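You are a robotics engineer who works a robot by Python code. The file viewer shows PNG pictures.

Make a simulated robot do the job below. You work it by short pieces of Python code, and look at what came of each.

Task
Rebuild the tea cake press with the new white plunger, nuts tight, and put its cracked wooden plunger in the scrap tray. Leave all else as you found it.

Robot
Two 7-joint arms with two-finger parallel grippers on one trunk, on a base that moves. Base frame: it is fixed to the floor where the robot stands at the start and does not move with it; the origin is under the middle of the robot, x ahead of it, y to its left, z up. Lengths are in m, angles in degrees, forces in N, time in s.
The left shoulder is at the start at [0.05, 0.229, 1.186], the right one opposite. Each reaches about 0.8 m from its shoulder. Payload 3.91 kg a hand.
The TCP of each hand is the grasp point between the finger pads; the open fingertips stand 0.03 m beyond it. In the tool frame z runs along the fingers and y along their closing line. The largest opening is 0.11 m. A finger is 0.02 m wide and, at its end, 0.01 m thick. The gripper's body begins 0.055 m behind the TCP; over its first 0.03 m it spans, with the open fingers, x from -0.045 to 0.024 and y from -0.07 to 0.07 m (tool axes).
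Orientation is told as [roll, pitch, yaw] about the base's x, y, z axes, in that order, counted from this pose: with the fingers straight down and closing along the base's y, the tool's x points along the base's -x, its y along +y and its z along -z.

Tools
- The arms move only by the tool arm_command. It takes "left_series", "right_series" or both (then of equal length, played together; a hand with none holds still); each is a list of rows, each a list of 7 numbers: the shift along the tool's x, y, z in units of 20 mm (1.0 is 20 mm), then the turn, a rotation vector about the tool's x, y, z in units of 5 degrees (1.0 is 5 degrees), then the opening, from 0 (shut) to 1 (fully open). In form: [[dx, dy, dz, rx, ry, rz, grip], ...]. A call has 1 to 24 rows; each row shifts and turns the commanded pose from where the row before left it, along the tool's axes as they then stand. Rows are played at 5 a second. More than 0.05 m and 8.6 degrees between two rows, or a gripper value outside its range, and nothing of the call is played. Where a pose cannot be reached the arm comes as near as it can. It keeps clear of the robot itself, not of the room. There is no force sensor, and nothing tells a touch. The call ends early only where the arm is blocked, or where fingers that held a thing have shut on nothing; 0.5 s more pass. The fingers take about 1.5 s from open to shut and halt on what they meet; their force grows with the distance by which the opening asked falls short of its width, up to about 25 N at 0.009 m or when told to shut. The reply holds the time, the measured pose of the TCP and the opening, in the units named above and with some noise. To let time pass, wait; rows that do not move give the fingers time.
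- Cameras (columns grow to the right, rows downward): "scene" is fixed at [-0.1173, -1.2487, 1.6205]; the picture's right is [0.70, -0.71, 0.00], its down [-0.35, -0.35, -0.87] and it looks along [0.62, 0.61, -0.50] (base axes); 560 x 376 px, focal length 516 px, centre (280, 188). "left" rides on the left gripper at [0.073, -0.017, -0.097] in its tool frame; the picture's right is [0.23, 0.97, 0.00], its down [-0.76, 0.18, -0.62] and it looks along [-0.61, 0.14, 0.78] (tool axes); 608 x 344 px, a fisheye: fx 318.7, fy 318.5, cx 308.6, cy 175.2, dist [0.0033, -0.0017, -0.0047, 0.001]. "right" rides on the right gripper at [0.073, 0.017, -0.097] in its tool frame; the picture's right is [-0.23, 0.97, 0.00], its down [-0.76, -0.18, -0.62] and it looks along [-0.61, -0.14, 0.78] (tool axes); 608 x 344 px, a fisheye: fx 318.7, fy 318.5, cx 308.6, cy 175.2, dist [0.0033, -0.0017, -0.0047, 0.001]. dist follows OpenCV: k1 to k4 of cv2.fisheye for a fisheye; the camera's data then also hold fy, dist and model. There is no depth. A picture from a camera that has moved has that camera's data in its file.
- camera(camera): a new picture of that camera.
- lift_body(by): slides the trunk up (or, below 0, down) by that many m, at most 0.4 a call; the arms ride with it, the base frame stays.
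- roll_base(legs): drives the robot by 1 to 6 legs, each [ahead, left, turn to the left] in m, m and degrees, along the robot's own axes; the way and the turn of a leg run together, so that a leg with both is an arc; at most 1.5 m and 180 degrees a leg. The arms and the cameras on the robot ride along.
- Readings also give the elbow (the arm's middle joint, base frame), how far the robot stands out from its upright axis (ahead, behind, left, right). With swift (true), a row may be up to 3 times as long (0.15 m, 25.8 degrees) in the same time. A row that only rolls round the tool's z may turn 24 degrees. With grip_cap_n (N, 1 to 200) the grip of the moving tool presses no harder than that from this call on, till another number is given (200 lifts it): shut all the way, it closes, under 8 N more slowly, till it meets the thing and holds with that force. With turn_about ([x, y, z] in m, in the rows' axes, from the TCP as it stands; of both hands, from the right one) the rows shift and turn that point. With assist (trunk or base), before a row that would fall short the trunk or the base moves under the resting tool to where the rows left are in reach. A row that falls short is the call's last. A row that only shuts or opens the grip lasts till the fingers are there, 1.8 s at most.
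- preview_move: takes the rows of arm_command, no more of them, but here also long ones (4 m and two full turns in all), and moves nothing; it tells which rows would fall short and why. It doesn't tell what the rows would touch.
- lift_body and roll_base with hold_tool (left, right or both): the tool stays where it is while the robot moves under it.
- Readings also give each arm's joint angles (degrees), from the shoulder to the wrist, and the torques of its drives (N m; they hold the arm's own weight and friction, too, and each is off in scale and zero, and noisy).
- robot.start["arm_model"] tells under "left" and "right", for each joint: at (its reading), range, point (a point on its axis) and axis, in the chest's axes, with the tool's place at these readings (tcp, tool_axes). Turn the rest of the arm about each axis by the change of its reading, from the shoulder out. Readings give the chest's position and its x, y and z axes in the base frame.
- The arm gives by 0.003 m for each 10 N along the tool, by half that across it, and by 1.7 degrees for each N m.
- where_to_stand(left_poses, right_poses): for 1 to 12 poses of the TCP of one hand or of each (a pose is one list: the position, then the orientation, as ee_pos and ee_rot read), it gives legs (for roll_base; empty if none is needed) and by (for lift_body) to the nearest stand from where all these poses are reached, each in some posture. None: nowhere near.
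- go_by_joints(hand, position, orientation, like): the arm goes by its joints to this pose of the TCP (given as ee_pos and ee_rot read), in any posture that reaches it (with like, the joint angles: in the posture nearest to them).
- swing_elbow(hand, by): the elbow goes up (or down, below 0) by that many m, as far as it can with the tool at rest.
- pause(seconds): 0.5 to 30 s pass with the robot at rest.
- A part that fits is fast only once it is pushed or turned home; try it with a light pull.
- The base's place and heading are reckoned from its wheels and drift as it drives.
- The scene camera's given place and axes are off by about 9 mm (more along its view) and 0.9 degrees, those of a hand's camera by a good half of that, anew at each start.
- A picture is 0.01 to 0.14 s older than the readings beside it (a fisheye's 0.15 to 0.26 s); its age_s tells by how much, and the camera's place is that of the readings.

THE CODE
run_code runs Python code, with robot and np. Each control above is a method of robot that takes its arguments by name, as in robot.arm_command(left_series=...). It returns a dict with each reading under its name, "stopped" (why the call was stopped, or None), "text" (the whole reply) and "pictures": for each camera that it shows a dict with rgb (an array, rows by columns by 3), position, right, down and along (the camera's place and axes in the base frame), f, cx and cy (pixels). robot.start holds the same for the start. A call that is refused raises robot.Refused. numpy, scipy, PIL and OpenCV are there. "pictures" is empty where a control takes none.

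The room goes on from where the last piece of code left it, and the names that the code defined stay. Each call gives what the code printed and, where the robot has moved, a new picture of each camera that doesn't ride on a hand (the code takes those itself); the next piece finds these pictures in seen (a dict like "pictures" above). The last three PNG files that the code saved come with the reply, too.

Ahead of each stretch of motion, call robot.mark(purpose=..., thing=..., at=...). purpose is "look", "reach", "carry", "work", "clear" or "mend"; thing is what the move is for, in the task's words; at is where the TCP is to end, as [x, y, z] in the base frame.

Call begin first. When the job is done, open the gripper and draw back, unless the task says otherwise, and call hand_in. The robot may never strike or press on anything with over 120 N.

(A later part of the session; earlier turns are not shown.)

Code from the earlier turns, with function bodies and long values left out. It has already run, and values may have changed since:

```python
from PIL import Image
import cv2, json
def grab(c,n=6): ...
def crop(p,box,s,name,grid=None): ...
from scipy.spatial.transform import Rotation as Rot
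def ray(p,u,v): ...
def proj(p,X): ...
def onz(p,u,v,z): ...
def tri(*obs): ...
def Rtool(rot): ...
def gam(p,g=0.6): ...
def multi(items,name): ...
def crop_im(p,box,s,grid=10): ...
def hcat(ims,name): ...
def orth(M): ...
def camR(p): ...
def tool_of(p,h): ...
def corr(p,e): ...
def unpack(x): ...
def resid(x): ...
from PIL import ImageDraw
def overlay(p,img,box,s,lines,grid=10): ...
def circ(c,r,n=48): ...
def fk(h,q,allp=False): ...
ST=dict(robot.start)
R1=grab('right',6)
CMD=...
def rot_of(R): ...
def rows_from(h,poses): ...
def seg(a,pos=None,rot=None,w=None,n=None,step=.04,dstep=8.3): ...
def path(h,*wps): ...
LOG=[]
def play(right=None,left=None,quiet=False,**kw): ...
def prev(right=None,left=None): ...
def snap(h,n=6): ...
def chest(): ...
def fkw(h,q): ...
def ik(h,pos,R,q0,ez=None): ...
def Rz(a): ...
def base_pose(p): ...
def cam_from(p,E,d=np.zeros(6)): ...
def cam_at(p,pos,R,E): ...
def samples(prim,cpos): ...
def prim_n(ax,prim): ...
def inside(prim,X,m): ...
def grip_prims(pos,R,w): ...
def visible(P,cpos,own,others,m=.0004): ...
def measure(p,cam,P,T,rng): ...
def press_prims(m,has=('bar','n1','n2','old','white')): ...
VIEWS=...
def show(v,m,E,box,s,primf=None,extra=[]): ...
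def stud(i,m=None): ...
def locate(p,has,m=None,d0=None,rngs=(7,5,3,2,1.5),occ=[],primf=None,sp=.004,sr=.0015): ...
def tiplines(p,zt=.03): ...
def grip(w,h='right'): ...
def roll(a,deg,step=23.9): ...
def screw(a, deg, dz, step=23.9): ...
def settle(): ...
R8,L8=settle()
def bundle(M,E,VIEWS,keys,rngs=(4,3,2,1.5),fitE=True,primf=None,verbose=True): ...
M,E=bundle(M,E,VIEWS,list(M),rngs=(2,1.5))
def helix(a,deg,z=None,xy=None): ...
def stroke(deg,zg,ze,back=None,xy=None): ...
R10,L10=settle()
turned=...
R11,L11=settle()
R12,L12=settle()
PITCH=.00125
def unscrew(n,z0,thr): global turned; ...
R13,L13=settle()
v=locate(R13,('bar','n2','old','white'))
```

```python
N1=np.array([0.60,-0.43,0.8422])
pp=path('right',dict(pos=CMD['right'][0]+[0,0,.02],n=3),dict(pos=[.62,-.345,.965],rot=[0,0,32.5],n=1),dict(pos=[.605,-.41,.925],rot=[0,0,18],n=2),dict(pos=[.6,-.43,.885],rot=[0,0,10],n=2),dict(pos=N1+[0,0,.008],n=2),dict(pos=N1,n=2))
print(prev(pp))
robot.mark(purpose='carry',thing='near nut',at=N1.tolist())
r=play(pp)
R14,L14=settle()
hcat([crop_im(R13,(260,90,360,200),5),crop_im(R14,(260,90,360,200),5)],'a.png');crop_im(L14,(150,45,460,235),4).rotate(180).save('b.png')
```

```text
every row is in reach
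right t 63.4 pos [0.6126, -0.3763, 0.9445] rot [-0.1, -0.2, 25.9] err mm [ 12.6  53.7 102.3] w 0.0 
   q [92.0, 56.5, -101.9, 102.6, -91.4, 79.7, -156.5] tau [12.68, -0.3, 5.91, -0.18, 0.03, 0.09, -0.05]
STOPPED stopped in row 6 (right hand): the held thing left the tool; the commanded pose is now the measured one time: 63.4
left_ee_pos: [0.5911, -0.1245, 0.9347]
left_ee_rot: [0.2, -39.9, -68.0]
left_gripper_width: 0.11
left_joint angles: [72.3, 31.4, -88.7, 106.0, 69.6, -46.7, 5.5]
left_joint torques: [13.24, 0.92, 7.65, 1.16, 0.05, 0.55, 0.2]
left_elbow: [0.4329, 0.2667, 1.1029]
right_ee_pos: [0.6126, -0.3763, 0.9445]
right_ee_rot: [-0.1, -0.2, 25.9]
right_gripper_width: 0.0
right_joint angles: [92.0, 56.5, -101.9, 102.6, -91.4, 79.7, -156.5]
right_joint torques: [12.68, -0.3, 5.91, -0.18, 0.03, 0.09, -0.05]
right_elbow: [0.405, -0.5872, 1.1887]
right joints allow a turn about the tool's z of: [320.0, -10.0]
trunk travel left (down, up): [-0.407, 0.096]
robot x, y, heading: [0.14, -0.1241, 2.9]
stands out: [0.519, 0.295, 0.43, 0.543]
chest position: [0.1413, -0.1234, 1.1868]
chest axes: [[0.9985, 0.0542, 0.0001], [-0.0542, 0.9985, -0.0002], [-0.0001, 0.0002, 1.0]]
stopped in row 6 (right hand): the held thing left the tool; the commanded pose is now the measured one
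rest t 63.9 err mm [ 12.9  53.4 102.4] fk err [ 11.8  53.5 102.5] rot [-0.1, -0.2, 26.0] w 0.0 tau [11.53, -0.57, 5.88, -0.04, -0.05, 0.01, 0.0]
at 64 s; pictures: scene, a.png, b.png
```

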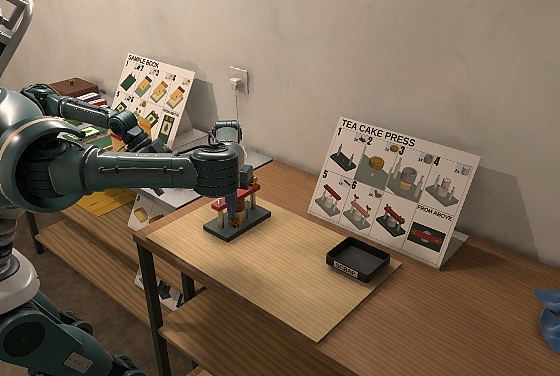

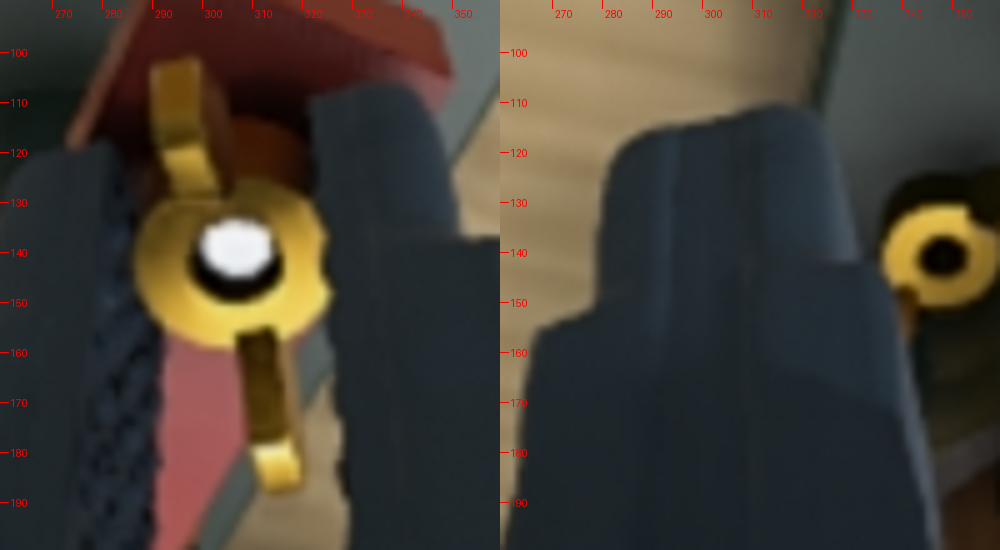

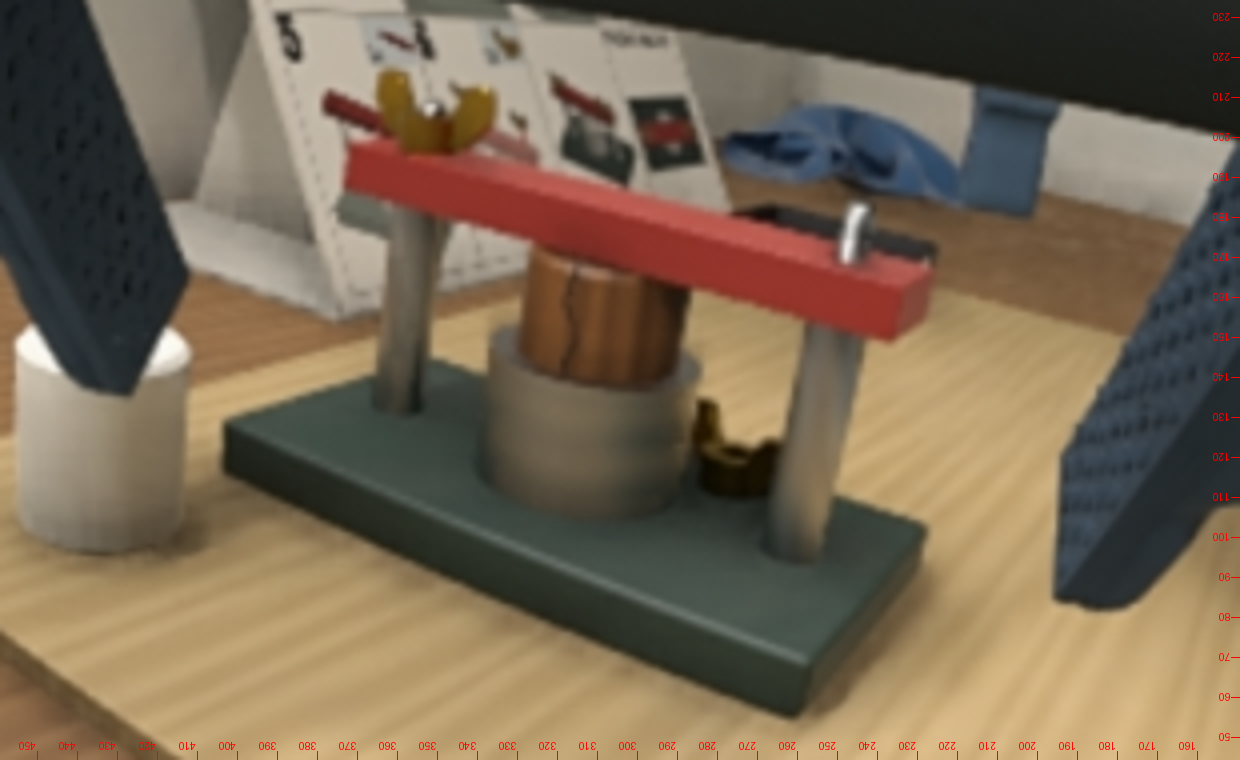

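```python
CMD['right']=[np.array([0.6129,-0.3765,0.9446]),Rtool([-0.1,-0.2,26.0]),0.]
H1=('bar','n2','old','white')
vr=locate(R14,H1);vl=locate(L14,H1,sr=.004)
print(vr['d']*1e3,vr['med'],vl['d']*1e3,vl['med'],vl['cam']['position'],VIEWS['L8']['cam']['position'])
show(vr,M,E,(250,20,520,240),4.4).save('a.png')
d=np.abs(L14['rgb'].astype(int)-L13['rgb']).clip(0,63).astype(np.uint8)*4
d2=np.abs(L8['rgb'].astype(int)-L13['rgb']).clip(0,63).astype(np.uint8)*4
hcat([crop_im(d,(150,20,480,235),2),crop_im(d2,(150,20,480,235),2)],'b.png')
S2=grab('scene',8);crop_im(S2,(190,165,285,250),10).save('c.png')
```

```text
[-0.418   1.0719 -0.5601  0.7285  0.7936  0.0064] 0.2693481493203256 [-0.0847 -0.4029  0.0427  1.8939 -0.8602 -0.5135] 0.28912806843123645 [ 0.5292 -0.0237  0.9653] [ 0.5287 -0.0238  0.9651]
at 64 s; pictures: a.png, b.png, c.png
```

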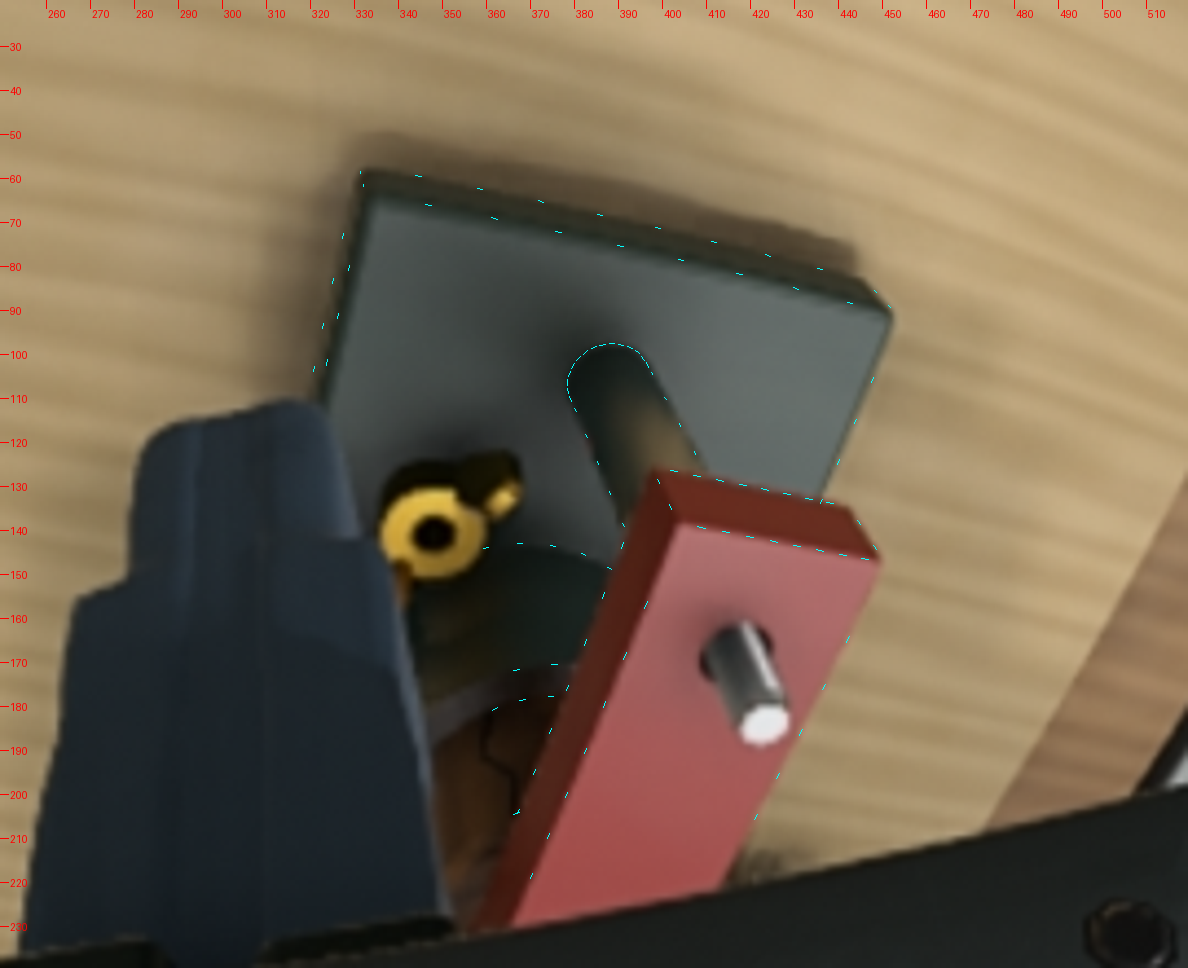

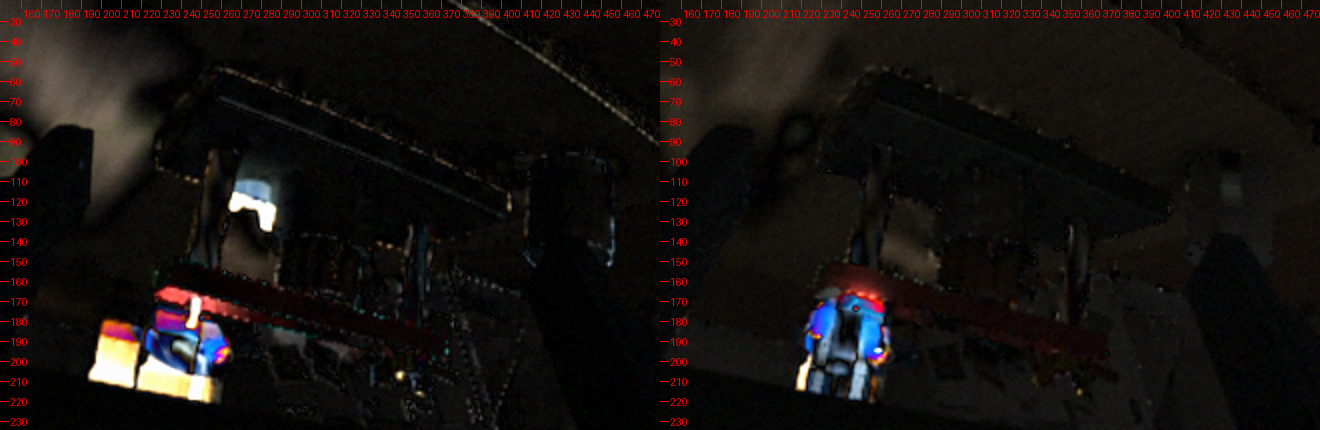

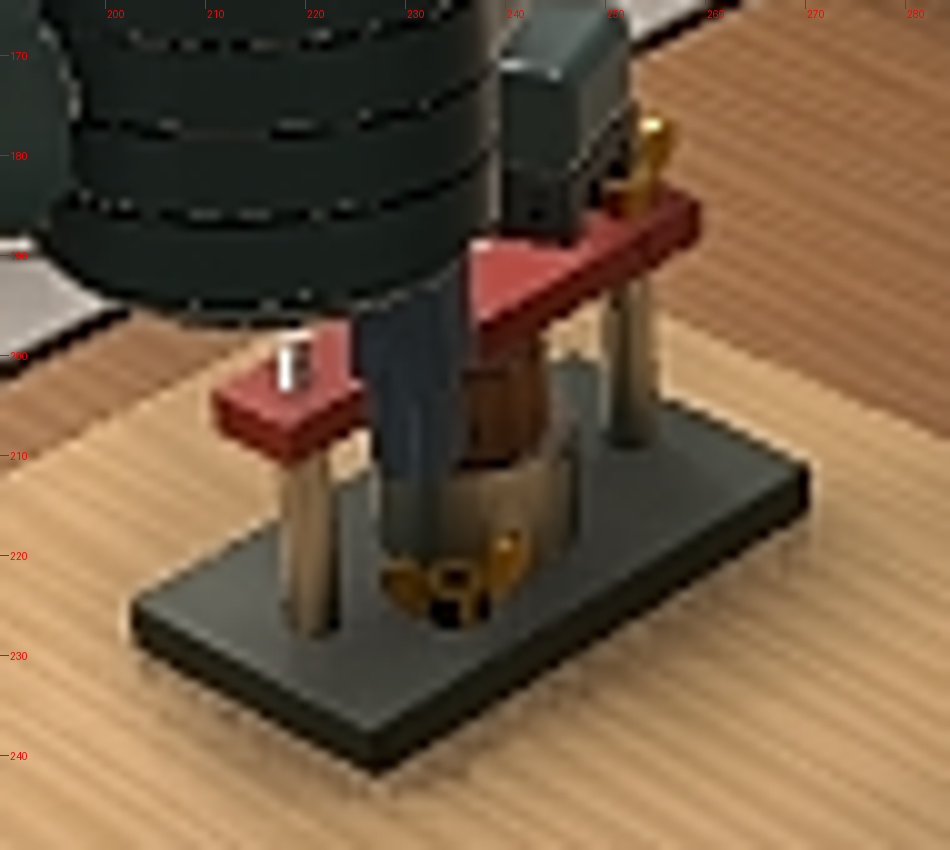

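```python
cr,cl=vr['cam'],vl['cam']
ztop=M['z']+M['hh']
hub=onz(cr,347.8,140.6,ztop);print('hub',hub,tri((cr,347.8,140.6),(cl,275.3,119.7)))
print('wing near',onz(cr,364,132.5,M['z']+.0215),'wing far',onz(cl,283,134,M['z']+.0215))
print('stud top',tri((cr,423.3,184),(cl,245,183)),'stud dia',np.linalg.norm(onz(cr,417.6,184,.9185)-onz(cr,428.8,184,.9185)),'hole',np.linalg.norm(onz(cr,408.3,168.5,.904)-onz(cr,425.2,166,.904)),'nut hole',np.linalg.norm(onz(cr,343,140.6,ztop)-onz(cr,352.8,140.6,ztop)))
def ortho(p,cam,z,x0,x1,y0,y1,res=.0002):
    xs=np.arange(x0,x1,res);ys=np.arange(y1,y0,-res);X,Y=np.meshgrid(xs,ys)
    uv=proj(cam,np.stack([X.ravel(),Y.ravel(),z+0*X.ravel()],1)).reshape(X.shape+(2,)).astype(np.float32)
    im=Image.fromarray(cv2.remap(gam(p,.7),uv[...,0],uv[...,1],cv2.INTER_CUBIC));d=ImageDraw.Draw(im)
    for x in np.arange(np.ceil(x0*100),x1*100)/100: d.line([((x-x0)/res,0),((x-x0)/res,8)],fill='cyan');d.text(((x-x0)/res+2,8),'%.2f'%x,fill='cyan')
    for y in np.arange(np.ceil(y0*100),y1*100)/100: d.line([(0,(y1-y)/res),(8,(y1-y)/res)],fill='cyan');d.text((10,(y1-y)/res-5),'%.2f'%y,fill='cyan')
    return im
hcat([ortho(R14,cr,ztop,.61,.72,-.38,-.27),crop_im(gam(L14),(250,95,300,145),11).rotate(180)],'a.png')
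# finger outline in the tool frame (plane x=+0.01)
c0=cam_at(R1,np.zeros(3),np.eye(3),E)
for u,v in[(421.8,90),(436,88),(443,90),(452,102),(462,116),(477,116.5),(533,188)]:
    o,dd=ray(c0,u,v);X=o+dd*(.01-o[0])/dd[0];print(np.round((X-[0,.055,0])*1e3,1))
crop_im(gam(L8,.8),(325,190,370,222),20).rotate(180).save('b.png')
```

```text
hub [ 0.6589 -0.3323  0.8364] (array([ 0.6585, -0.3322,  0.8355]), [array([ 0.1, -1. ]), array([0.5, 0.5])])
wing near [ 0.6437 -0.3257  0.8466] wing far [ 0.6726 -0.337   0.8466]
stud top (array([ 0.6287, -0.3071,  0.917 ]), [array([-0. ,  0.1]), array([-0. , -0.1])]) stud dia 0.0065499727601773874 hole 0.010148975658769458 nut hole 0.007596752345243284
[10.   0.3 30. ]
[10.   7.1 29.8]
[10.   9.4 26.7]
[10.   8.8 14.6]
[10.   8.1  2.6]
[10.  13.7  0.5]
[ 10.   13.5 -41.3]
at 64 s; pictures: a.png, b.png
```

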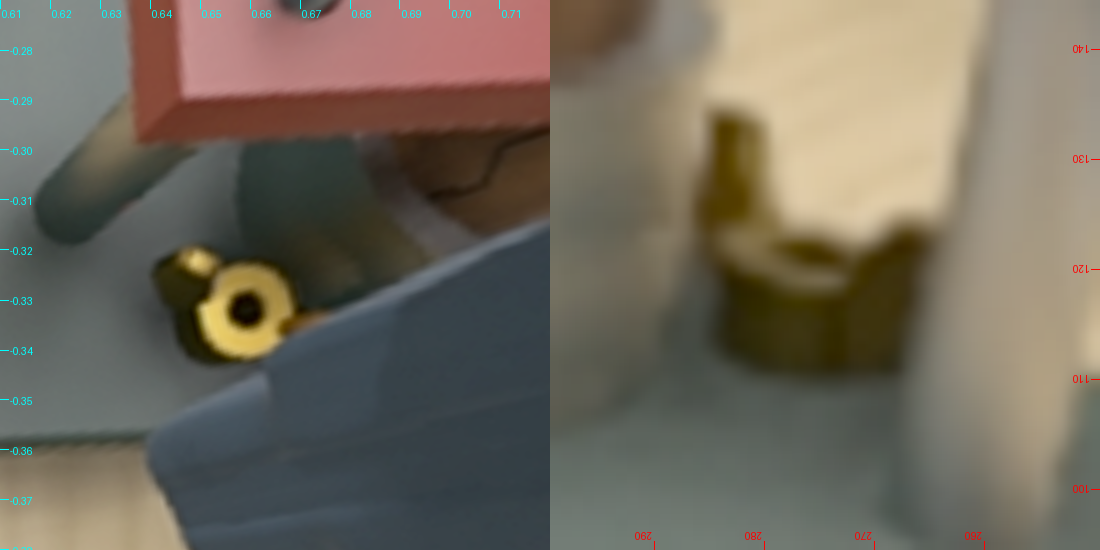

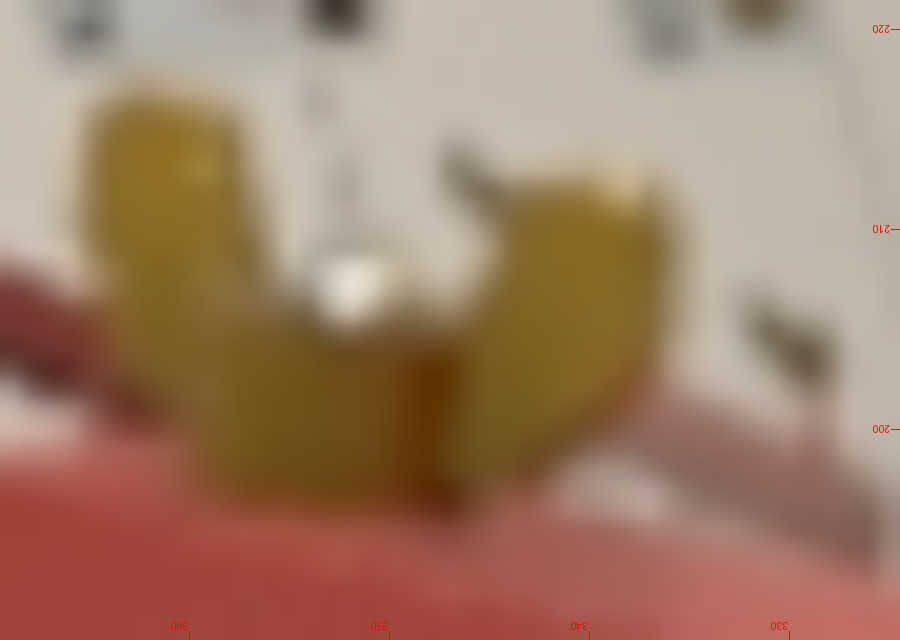

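```python
def play(right=None,left=None,quiet=False,**kw):
    args={}
    for h,ps in (('right',right),('left',left)):
        if ps: args[h+'_series']=rows_from(h,ps)
    r=robot.arm_command(**args,**kw); ST.update(r)
    for h,ps in (('right',right),('left',left)):
        if ps:
            CMD[h]=list(ps[-1])
            if r['stopped']: CMD[h]=[np.array(r[h+'_ee_pos']),Rtool(r[h+'_ee_rot']),ps[-1][2]]
            LOG.append((h,CMD[h][0].copy(),CMD[h][1].copy(),{k:v for k,v in r.items() if k!='pictures'}))
            if not quiet: print(h,'t',r['time'],'pos',r[h+'_ee_pos'],'rot',r[h+'_ee_rot'],'err mm',np.round((r[h+'_ee_pos']-CMD[h][0])*1e3,1),'w',r[h+'_gripper_width'],'\n   q',r[h+'_joint angles'],'tau',r[h+'_joint torques'])
    if r['stopped']: print('STOPPED',r['stopped'])
    return r
s2=stud(2); g=s2+[0,0,.0325]
pp=path('right',dict(pos=[.68,-.35,.985],rot=[0,0,-70],w=.03,n=5),dict(pos=[s2[0]-.005,s2[1]-.003,.978],rot=[0,0,-166],w=.04,n=5),dict(pos=g+[0,0,.034],rot=[0,0,-177.3],n=1),dict(pos=g,w=.036,n=4))
print(prev(pp))
robot.mark(purpose='reach',thing='far nut',at=g.tolist())
r=play(pp,swift=True)
R15,L15=settle()
v=locate(R15,H1);print(v['cam']['tool'][0],v['med'],CMD['right'][0],s2)
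VIEWS['R15']=v
show(v,M,E,(130,0,450,250),4).save('a.png')
```

```text
every row is in reach
right t 67.3 pos [0.7535, -0.3019, 0.9367] rot [0.4, 0.1, -177.5] err mm [-1.7 -0.3  0.2] w 0.0353 
   q [90.3, 25.2, -103.0, 56.4, -83.0, 79.6, 31.4] tau [17.1, -0.35, 4.63, -0.41, -0.11, -0.07, 0.05]
rest t 67.8 err mm [-2.  -0.   0.2] fk err [-1.2 -0.3  4. ] rot [0.4, 0.1, -177.5] w 0.0353 tau [17.43, 0.45, 4.88, -0.66, -0.08, 0.02, 0.01]
[ 0.7542 -0.3012  0.9375] 0.3331994244730049 [ 0.7552 -0.3016  0.9365] [ 0.7552 -0.3016  0.904 ]
at 68 s; pictures: scene, a.png
```

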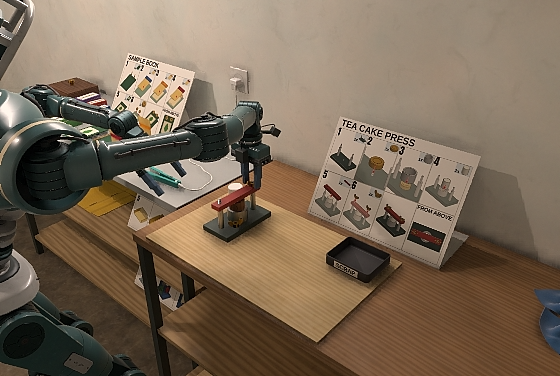

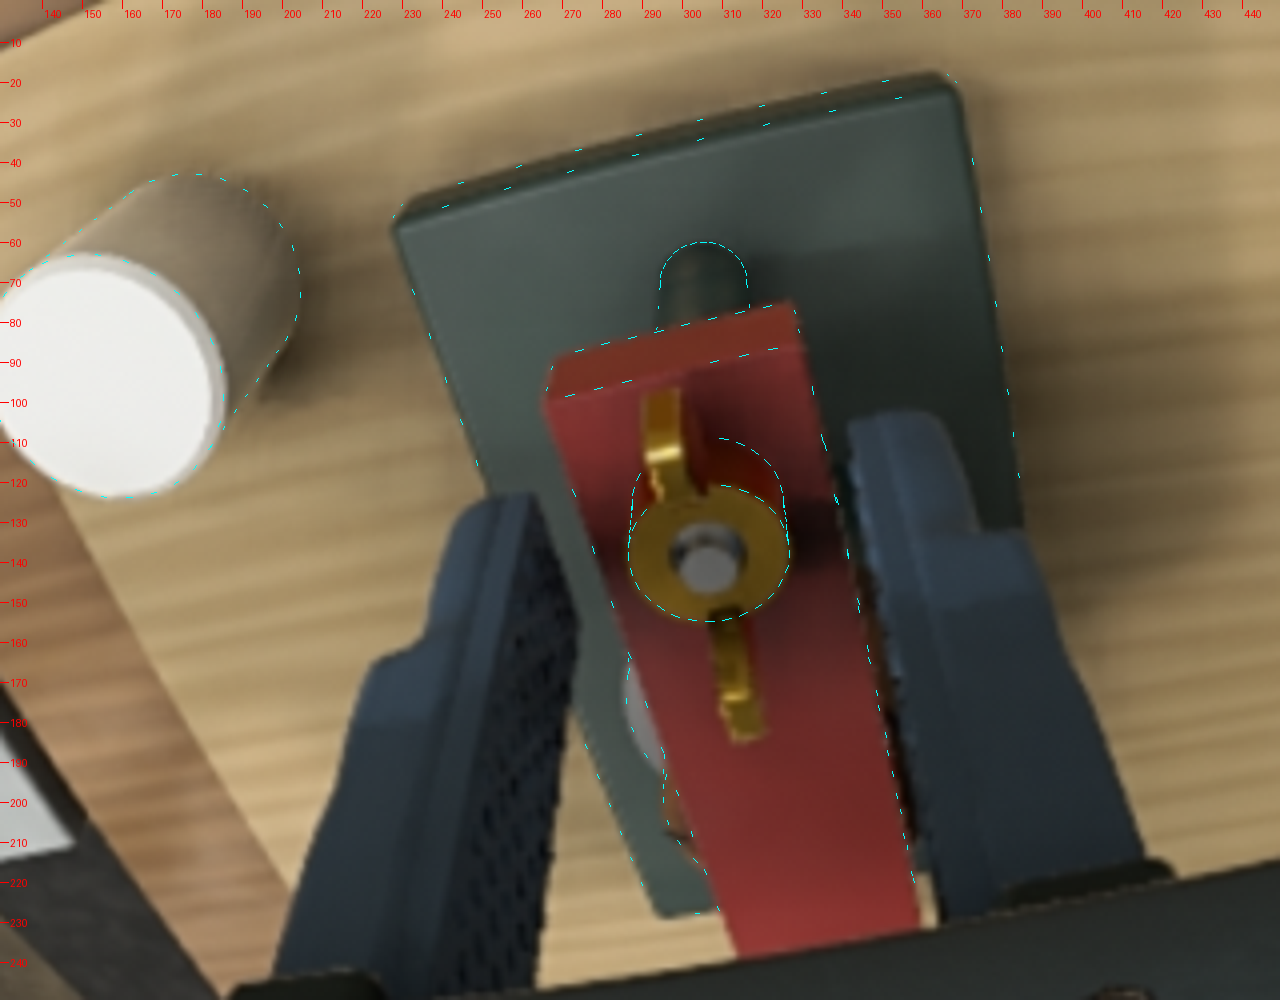

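```python
print(ST['chest position'])
g=CMD['right'][0]+[.001,-.0004,-.0018]; Z2=g[2]
robot.mark(purpose='work',thing='far nut',at=g.tolist())
pp=path('right',dict(pos=g,w=.028,n=2),dict(w=0,n=1)); pp+=helix(pp[-1],198,Z2+.0012)
r=play(pp); turned=198
unscrew(1,Z2,0)
R16,L16=settle()
v=locate(R16,('bar','old','white'));print(v['cam']['tool'][0],v['med'],CMD['right'][0],v['d']*1e3)
hcat([crop_im(R13,(260,90,360,200),5),crop_im(R16,(260,90,360,200),5),crop_im(L16,(310,160,390,235),6).rotate(180)],'a.png')
```

```text
[0.1408, -0.1231, 1.1825]
right t 71.0 pos [0.7548, -0.301, 0.9357] rot [0.0, -0.3, 20.5] err mm [-1.4  1.  -0.2] w 0.0169 
   q [87.4, 25.5, -97.7, 56.0, -87.1, 81.2, -166.9] tau [16.9, 0.22, 5.14, -0.14, 0.0, -0.07, -0.04]
378 z err -1.9 tau 26.5 0.07 w 0.0169
rest t 77.4 err mm [-1.1  1.1 -1.9] fk err [-1.2 -0.7 -7.3] rot [0.0, 0.1, 20.5] w 0.0169 tau [20.8, 0.37, 5.97, -0.81, -0.27, -0.07, 0.02]
[ 0.7547 -0.3015  0.9368] 0.27300569450671863 [ 0.7562 -0.302   0.9378] [-0.7303 -0.8878  0.7526  0.1377 -0.2916 -0.8142]
at 77 s; pictures: scene, a.png
```

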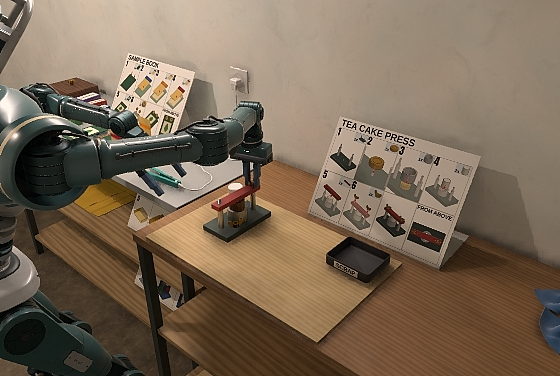

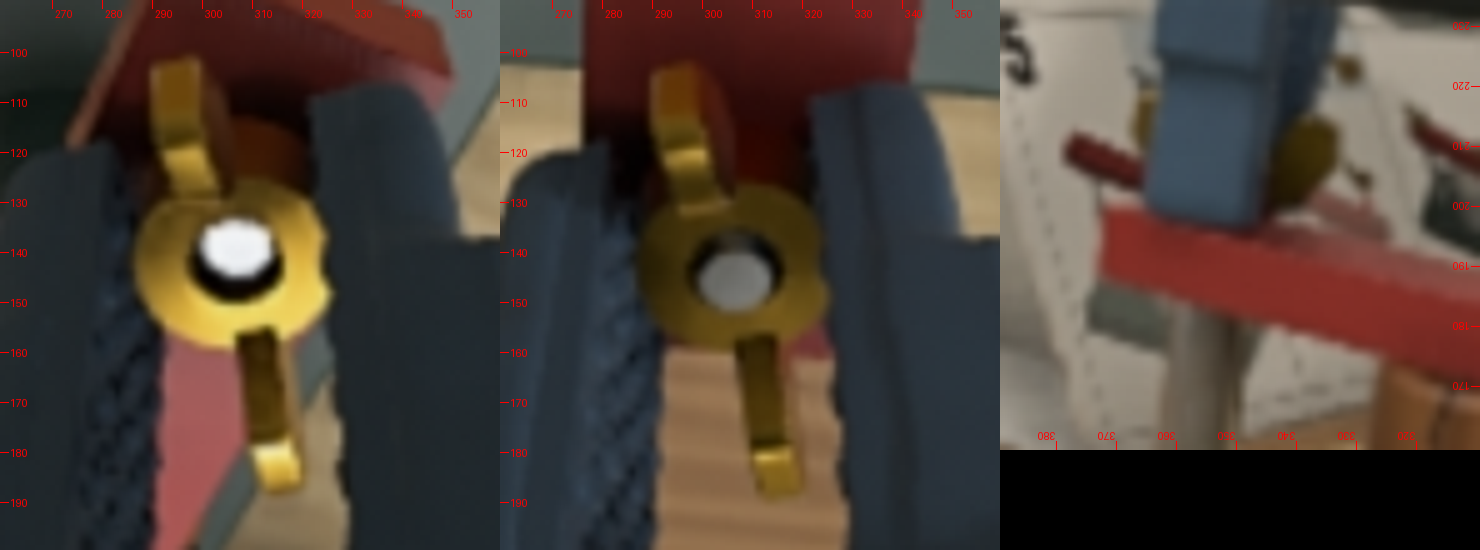

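```python
unscrew(6,Z2-.0003,23.8)
R17,L17=settle()
v=locate(R17,('bar','old','white'));print(v['cam']['tool'][0],v['med'],CMD['right'][0],v['d']*1e3,ST['chest position'],ST['right_joint angles'])
hcat([crop_im(R16,(260,90,360,200),5),crop_im(R17,(260,90,360,200),5),crop_im(L17,(310,160,390,235),6).rotate(180)],'a.png')
```

```text
558 z err -0.7 tau 24.4 -0.06 w 0.017
738 z err -0.8 tau 26.2 -0.06 w 0.017
918 z err -1.2 tau 27.0 0.05 w 0.0169
1098 z err -1.0 tau 26.7 -0.05 w 0.0169
1278 z err -2.2 tau 26.8 -0.08 w 0.0169
1458 z err 1.0 tau 21.4 0.05 w 0.0169
rest t 113.4 err mm [ 1.2 -0.3  0. ] fk err [-1.  -1.1 -7.5] rot [-0.1, 0.0, 20.7] w 0.0169 tau [17.42, -0.04, 4.7, -0.21, -0.13, 0.14, 0.05]
[ 0.7546 -0.3018  0.942 ] 0.276486670785546 [ 0.7562 -0.302   0.9413] [-1.9347 -0.1144  0.1285  0.6919 -0.0458 -0.2024] [0.1416, -0.1225, 1.1931] [85.9, 25.5, -95.0, 55.5, -89.2, 82.4, -167.4]
at 113 s; pictures: scene, a.png
```

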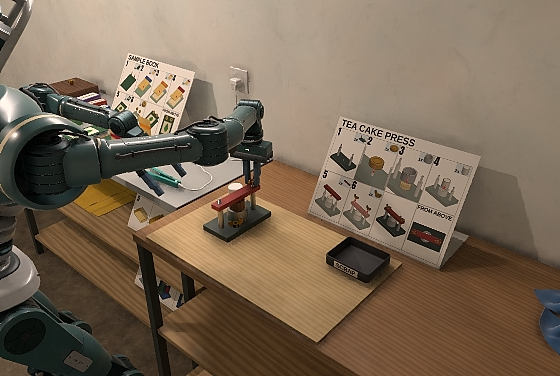

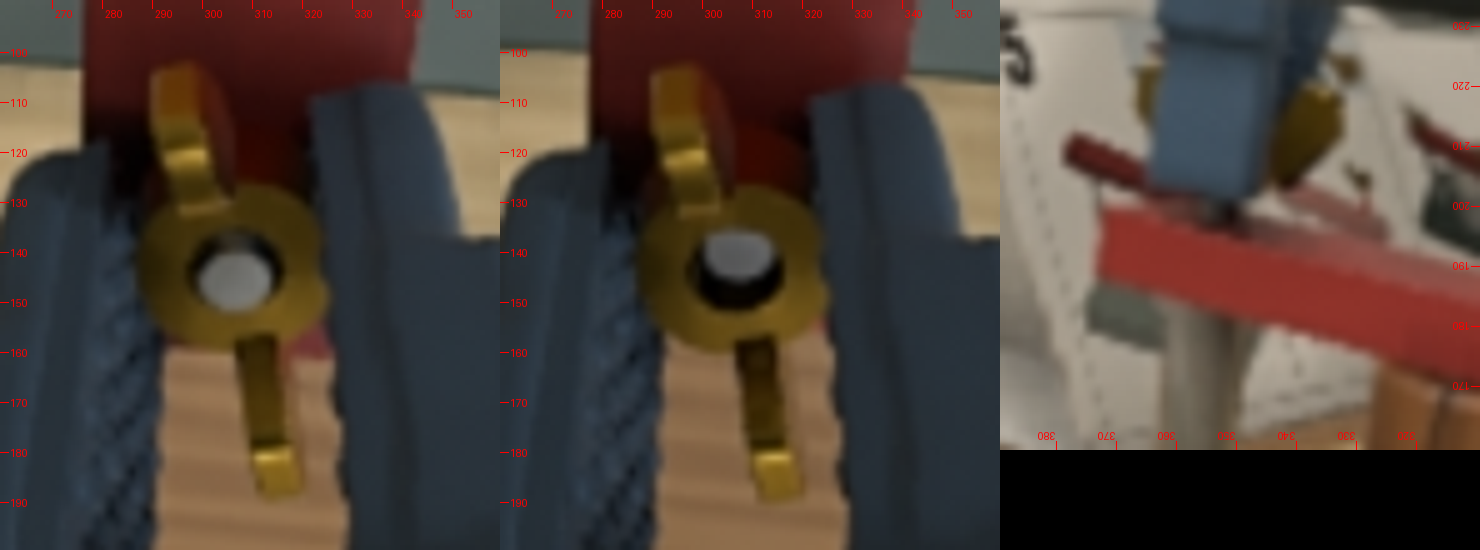

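```python
N2=np.array([0.70,-0.43,0.842])
robot.mark(purpose='carry',thing='far nut',at=N2.tolist())
r=play(path('right',dict(pos=CMD['right'][0]+[0,0,.005],n=4)))
R18=snap('right');L18=snap('left')
hcat([crop_im(R17,(260,90,360,200),5),crop_im(R18,(260,90,360,200),5),crop_im(L18,(310,160,390,235),6).rotate(180)],'a.png')
```

```text
right t 114.3 pos [0.7553, -0.3016, 0.9469] rot [-0.1, 0.0, 20.7] err mm [-0.9  0.4  0.6] w 0.0169 
   q [86.4, 25.5, -94.9, 55.7, -89.1, 82.9, -167.3] tau [17.61, 0.49, 4.98, -0.18, 0.02, 0.13, 0.0]
at 114 s; pictures: scene, a.png
```

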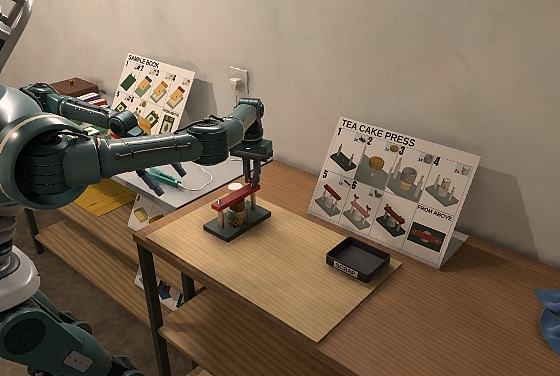

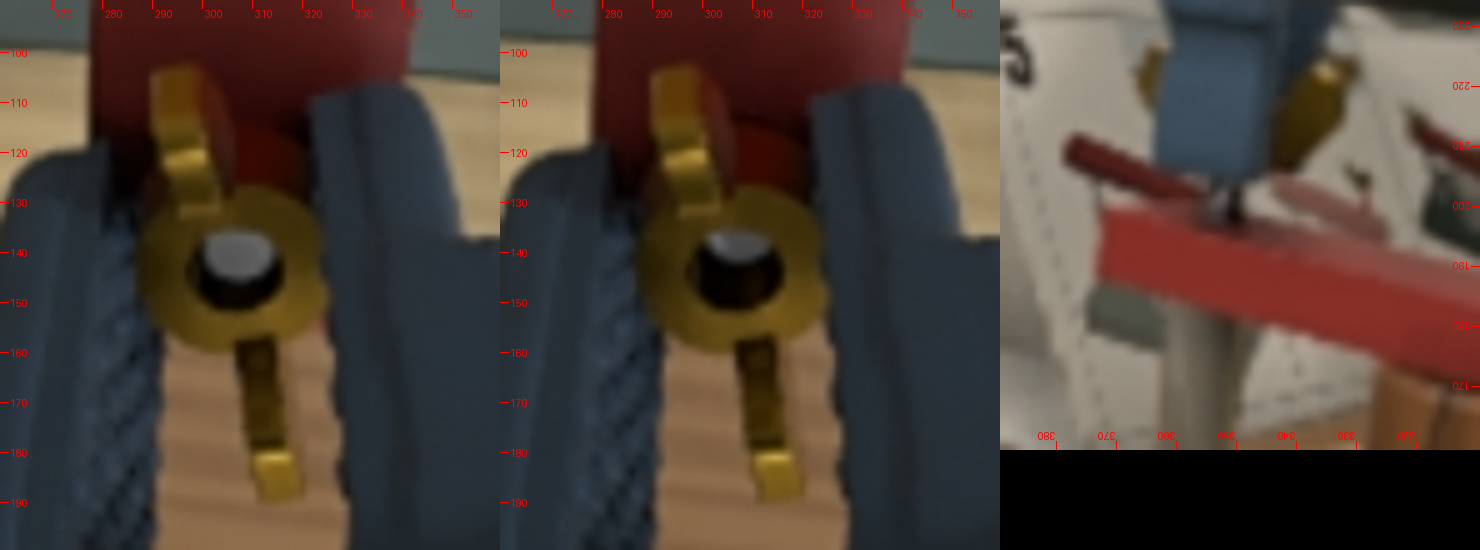

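```python
from scipy.interpolate import PchipInterpolator
def smooth(a,wps,n,rot=None,dyaw=None,w=None,rspan=(0,1),wspan=(0,1),ease=1.):
    p,R,g=a; W=np.array([p]+[np.array(x,float) for x in wps]); s=np.r_[0,np.cumsum(np.linalg.norm(np.diff(W,axis=0),axis=1))]; s/=s[-1]
    f=PchipInterpolator(s,W); t=np.arange(1,n+1)/n; u=ease*(1-np.cos(np.pi*t))/2+(1-ease)*t
    R2=R if rot is None else (Rtool(rot) if np.ndim(rot)==1 else rot); dy=dyaw or 0
    if rot is None: R2=Rz(dy)@R
    rv=Rot.from_matrix(R2@(Rz(dy)@R).T).as_rotvec(); g2=g if w is None else w/.11; out=[]
    for ti,ui in zip(t,u):
        k=np.clip((ti-rspan[0])/(rspan[1]-rspan[0]),0,1); kw=np.clip((ti-wspan[0])/(wspan[1]-wspan[0]),0,1)
        out.append((f(ui),Rot.from_rotvec(rv*k).as_matrix()@Rz(dy*k)@R,g+(g2-g)*kw))
    return out
p0=CMD['right'][0]
pp=path('right',dict(pos=p0+[0,0,.007],n=3))
pp+=smooth(pp[-1],[p0+[-.003,-.006,.016],[.735,-.355,.955],[.704,-.422,.895],N2+[0,0,.02],N2],14,rot=[0,0,11],rspan=(.1,.8))
print(prev(pp))
r=play(pp)
R19,L19=settle()
hcat([crop_im(R18,(260,90,360,200),5),crop_im(R19,(260,90,360,200),5)],'a.png');crop_im(L19,(150,45,460,235),4).rotate(180).save('b.png')
crop_im(grab('scene'),(240,200,320,260),10).save('c.png')
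```

```text
every row is in reach
right t 118.0 pos [0.7, -0.4289, 0.842] rot [-0.4, 0.0, 11.0] err mm [0.  1.1 0. ] w 0.0169 
   q [77.5, 44.9, -99.6, 68.4, -92.0, 69.8, -163.3] tau [14.52, 1.19, 5.22, 0.13, -0.12, -0.07, 0.0]
rest t 118.5 err mm [-0.1  1.2  0. ] fk err [-1.4 -0.  -4.8] rot [-0.4, 0.0, 11.1] w 0.0169 tau [14.84, 1.67, 5.16, 0.0, -0.05, 0.06, -0.01]
at 119 s; pictures: scene, a.png, b.png, c.png
```

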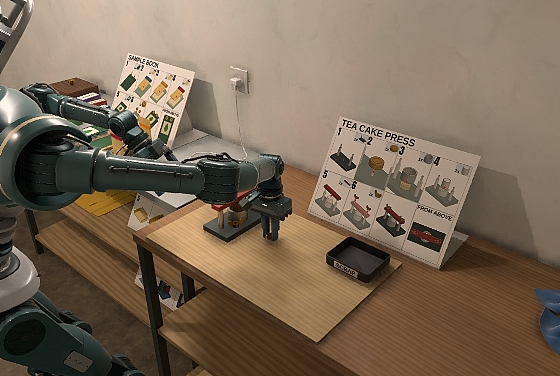

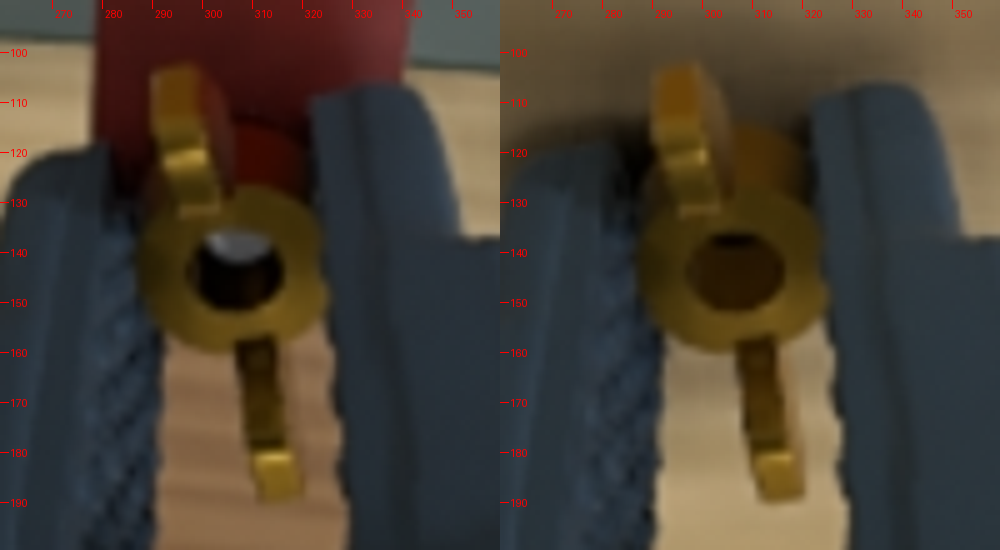

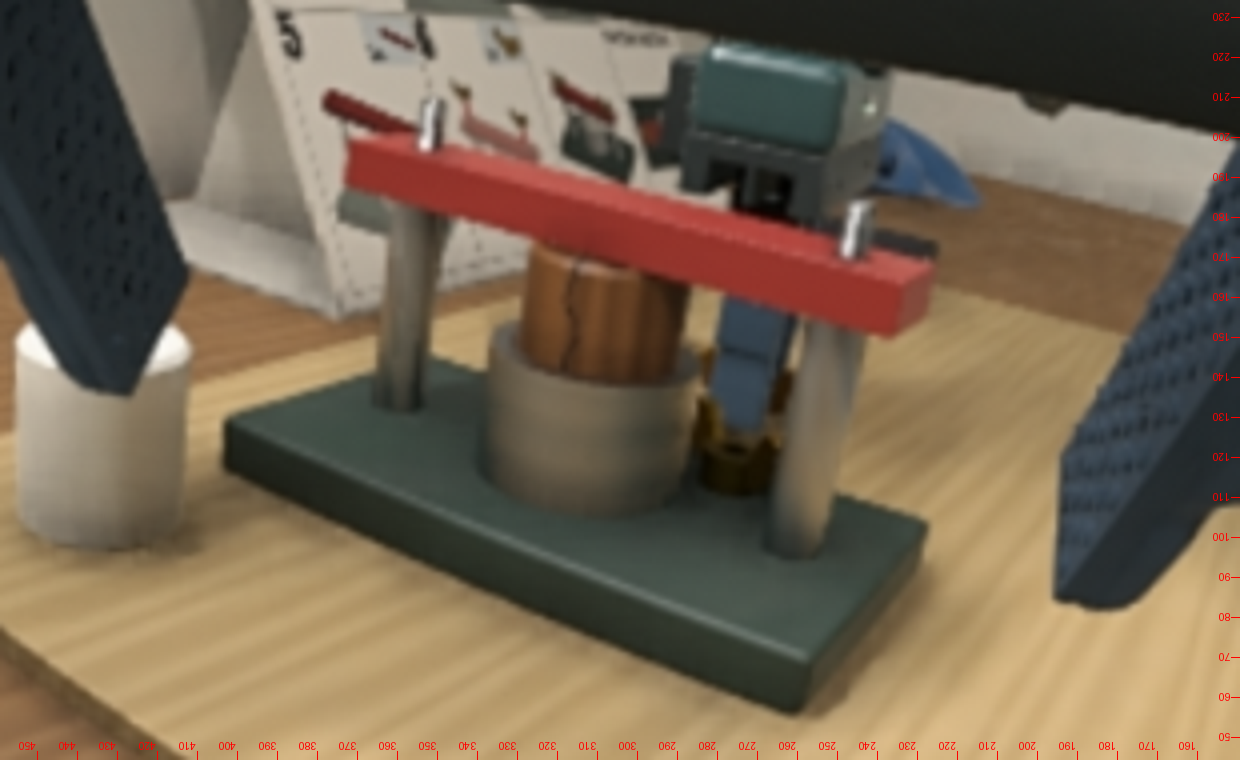

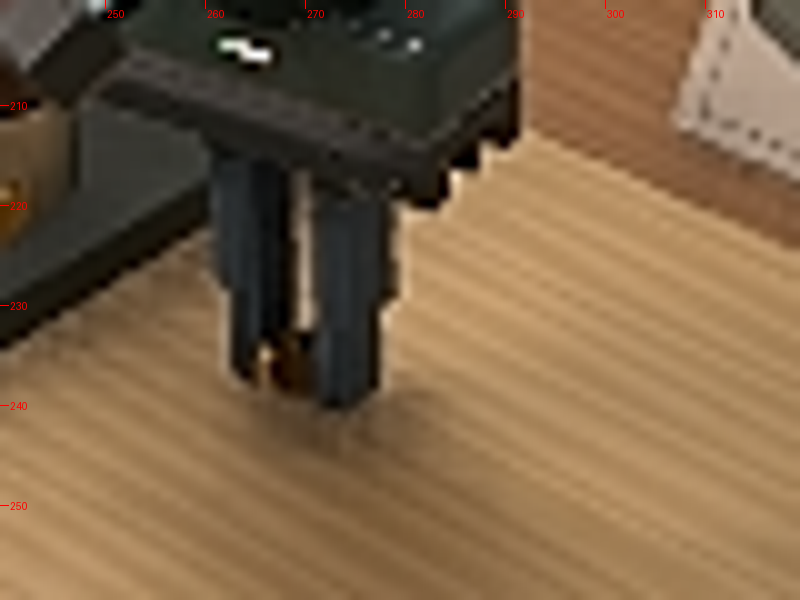

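```python
N2=np.array([0.70,-0.43,0.8403])
r=play(path('right',dict(pos=N2,n=2)))
R20=snap('right');N2POSE=(CMD['right'][0].copy(),CMD['right'][1].copy())
robot.mark(purpose='clear',thing='far nut',at=[.70,-.425,.90])
r=play(grip(.034))
R21=snap('right')
hcat([crop_im(R19,(260,90,360,200),4),crop_im(R20,(260,90,360,200),4),crop_im(R21,(260,90,360,200),4)],'a.png')
```

```text
right t 119.2 pos [0.6992, -0.4295, 0.8405] rot [-0.4, 0.1, 11.1] err mm [-0.8  0.5  0.2] w 0.0169 
   q [77.3, 44.7, -99.6, 68.2, -92.1, 69.6, -163.3] tau [14.53, 0.84, 5.1, -0.07, -0.12, -0.03, 0.02]
right t 119.8 pos [0.6993, -0.4295, 0.8404] rot [-0.4, 0.0, 10.6] err mm [-0.7  0.5  0.1] w 0.0341 
   q [77.3, 44.7, -99.6, 68.1, -92.1, 69.6, -162.9] tau [14.5, 0.97, 5.16, -0.02, -0.03, 0.02, 0.02]
at 120 s; pictures: scene, a.png
```

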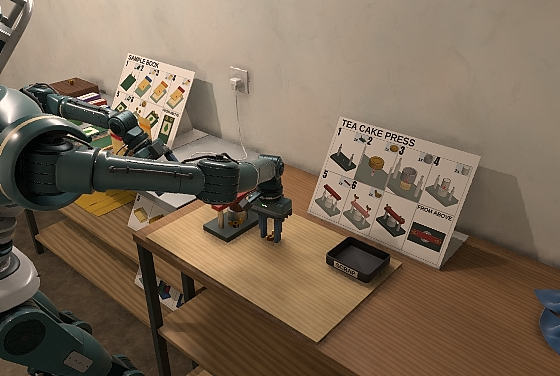

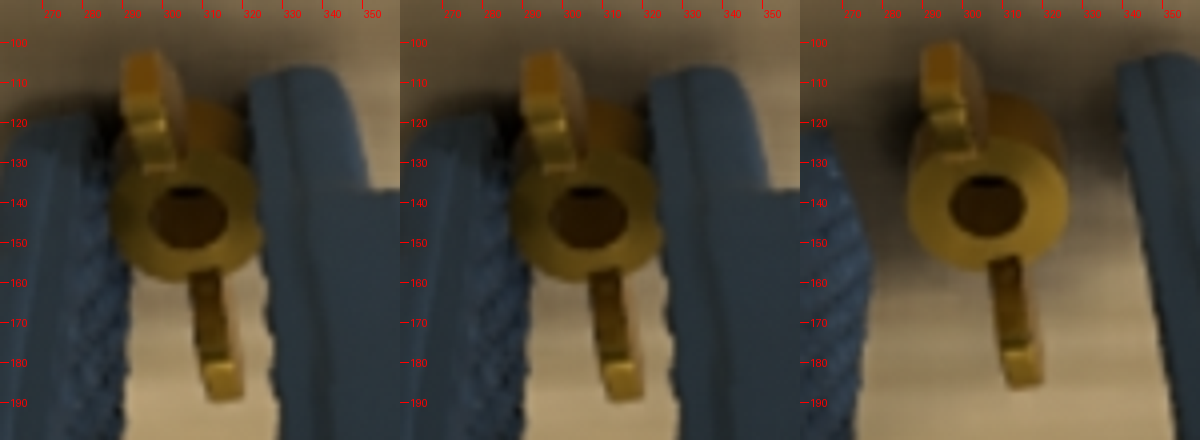

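```python
ZB=.807
ctr=np.array([M['x'],M['y'],0]); GB=ctr+[.0005,0,.9225]
p0=CMD['right'][0]
pp=smooth(CMD['right'],[p0+[0,0,.03],[.698,-.405,.92],[.694,-.345,.962],GB+[0,-.003,.034],GB+[0,0,.02],GB],12,rot=[0,0,2.7],w=.05,rspan=(.25,.7),wspan=(.2,.6))
print(prev(pp))
robot.mark(purpose='reach',thing='red bar of the press',at=GB.tolist())
r=play(pp)
R22,L22=settle()
H2=('bar','old','white')
v=locate(R22,H2);print(v['cam']['tool'][0],v['med'],v['n'],CMD['right'][0],v['d']*1e3)
show(v,M,E,(130,0,500,250),3).save('a.png');crop_im(L22,(210,100,400,235),6).rotate(180).save('b.png')
```

```text
every row is in reach
right t 122.7 pos [0.6921, -0.3047, 0.9221] rot [0.1, 0.1, 2.3] err mm [-0.1 -0.1 -0.4] w 0.0489 
   q [85.3, 36.3, -97.4, 78.6, -91.7, 79.3, -136.5] tau [14.84, -0.16, 5.91, -0.06, -0.01, -0.06, -0.03]
rest t 123.2 err mm [-0.1 -0.  -0.4] fk err [-1.3 -0.4 -7. ] rot [0.1, 0.1, 2.3] w 0.0489 tau [15.45, 0.03, 5.8, 0.08, 0.0, 0.04, 0.0]
[ 0.6908 -0.3041  0.922 ] 0.24745433137347253 129 [ 0.6922 -0.3046  0.9225] [-1.2739 -0.0392 -0.8784  0.6594 -0.2161  0.1641]
at 123 s; pictures: scene, a.png, b.png
```

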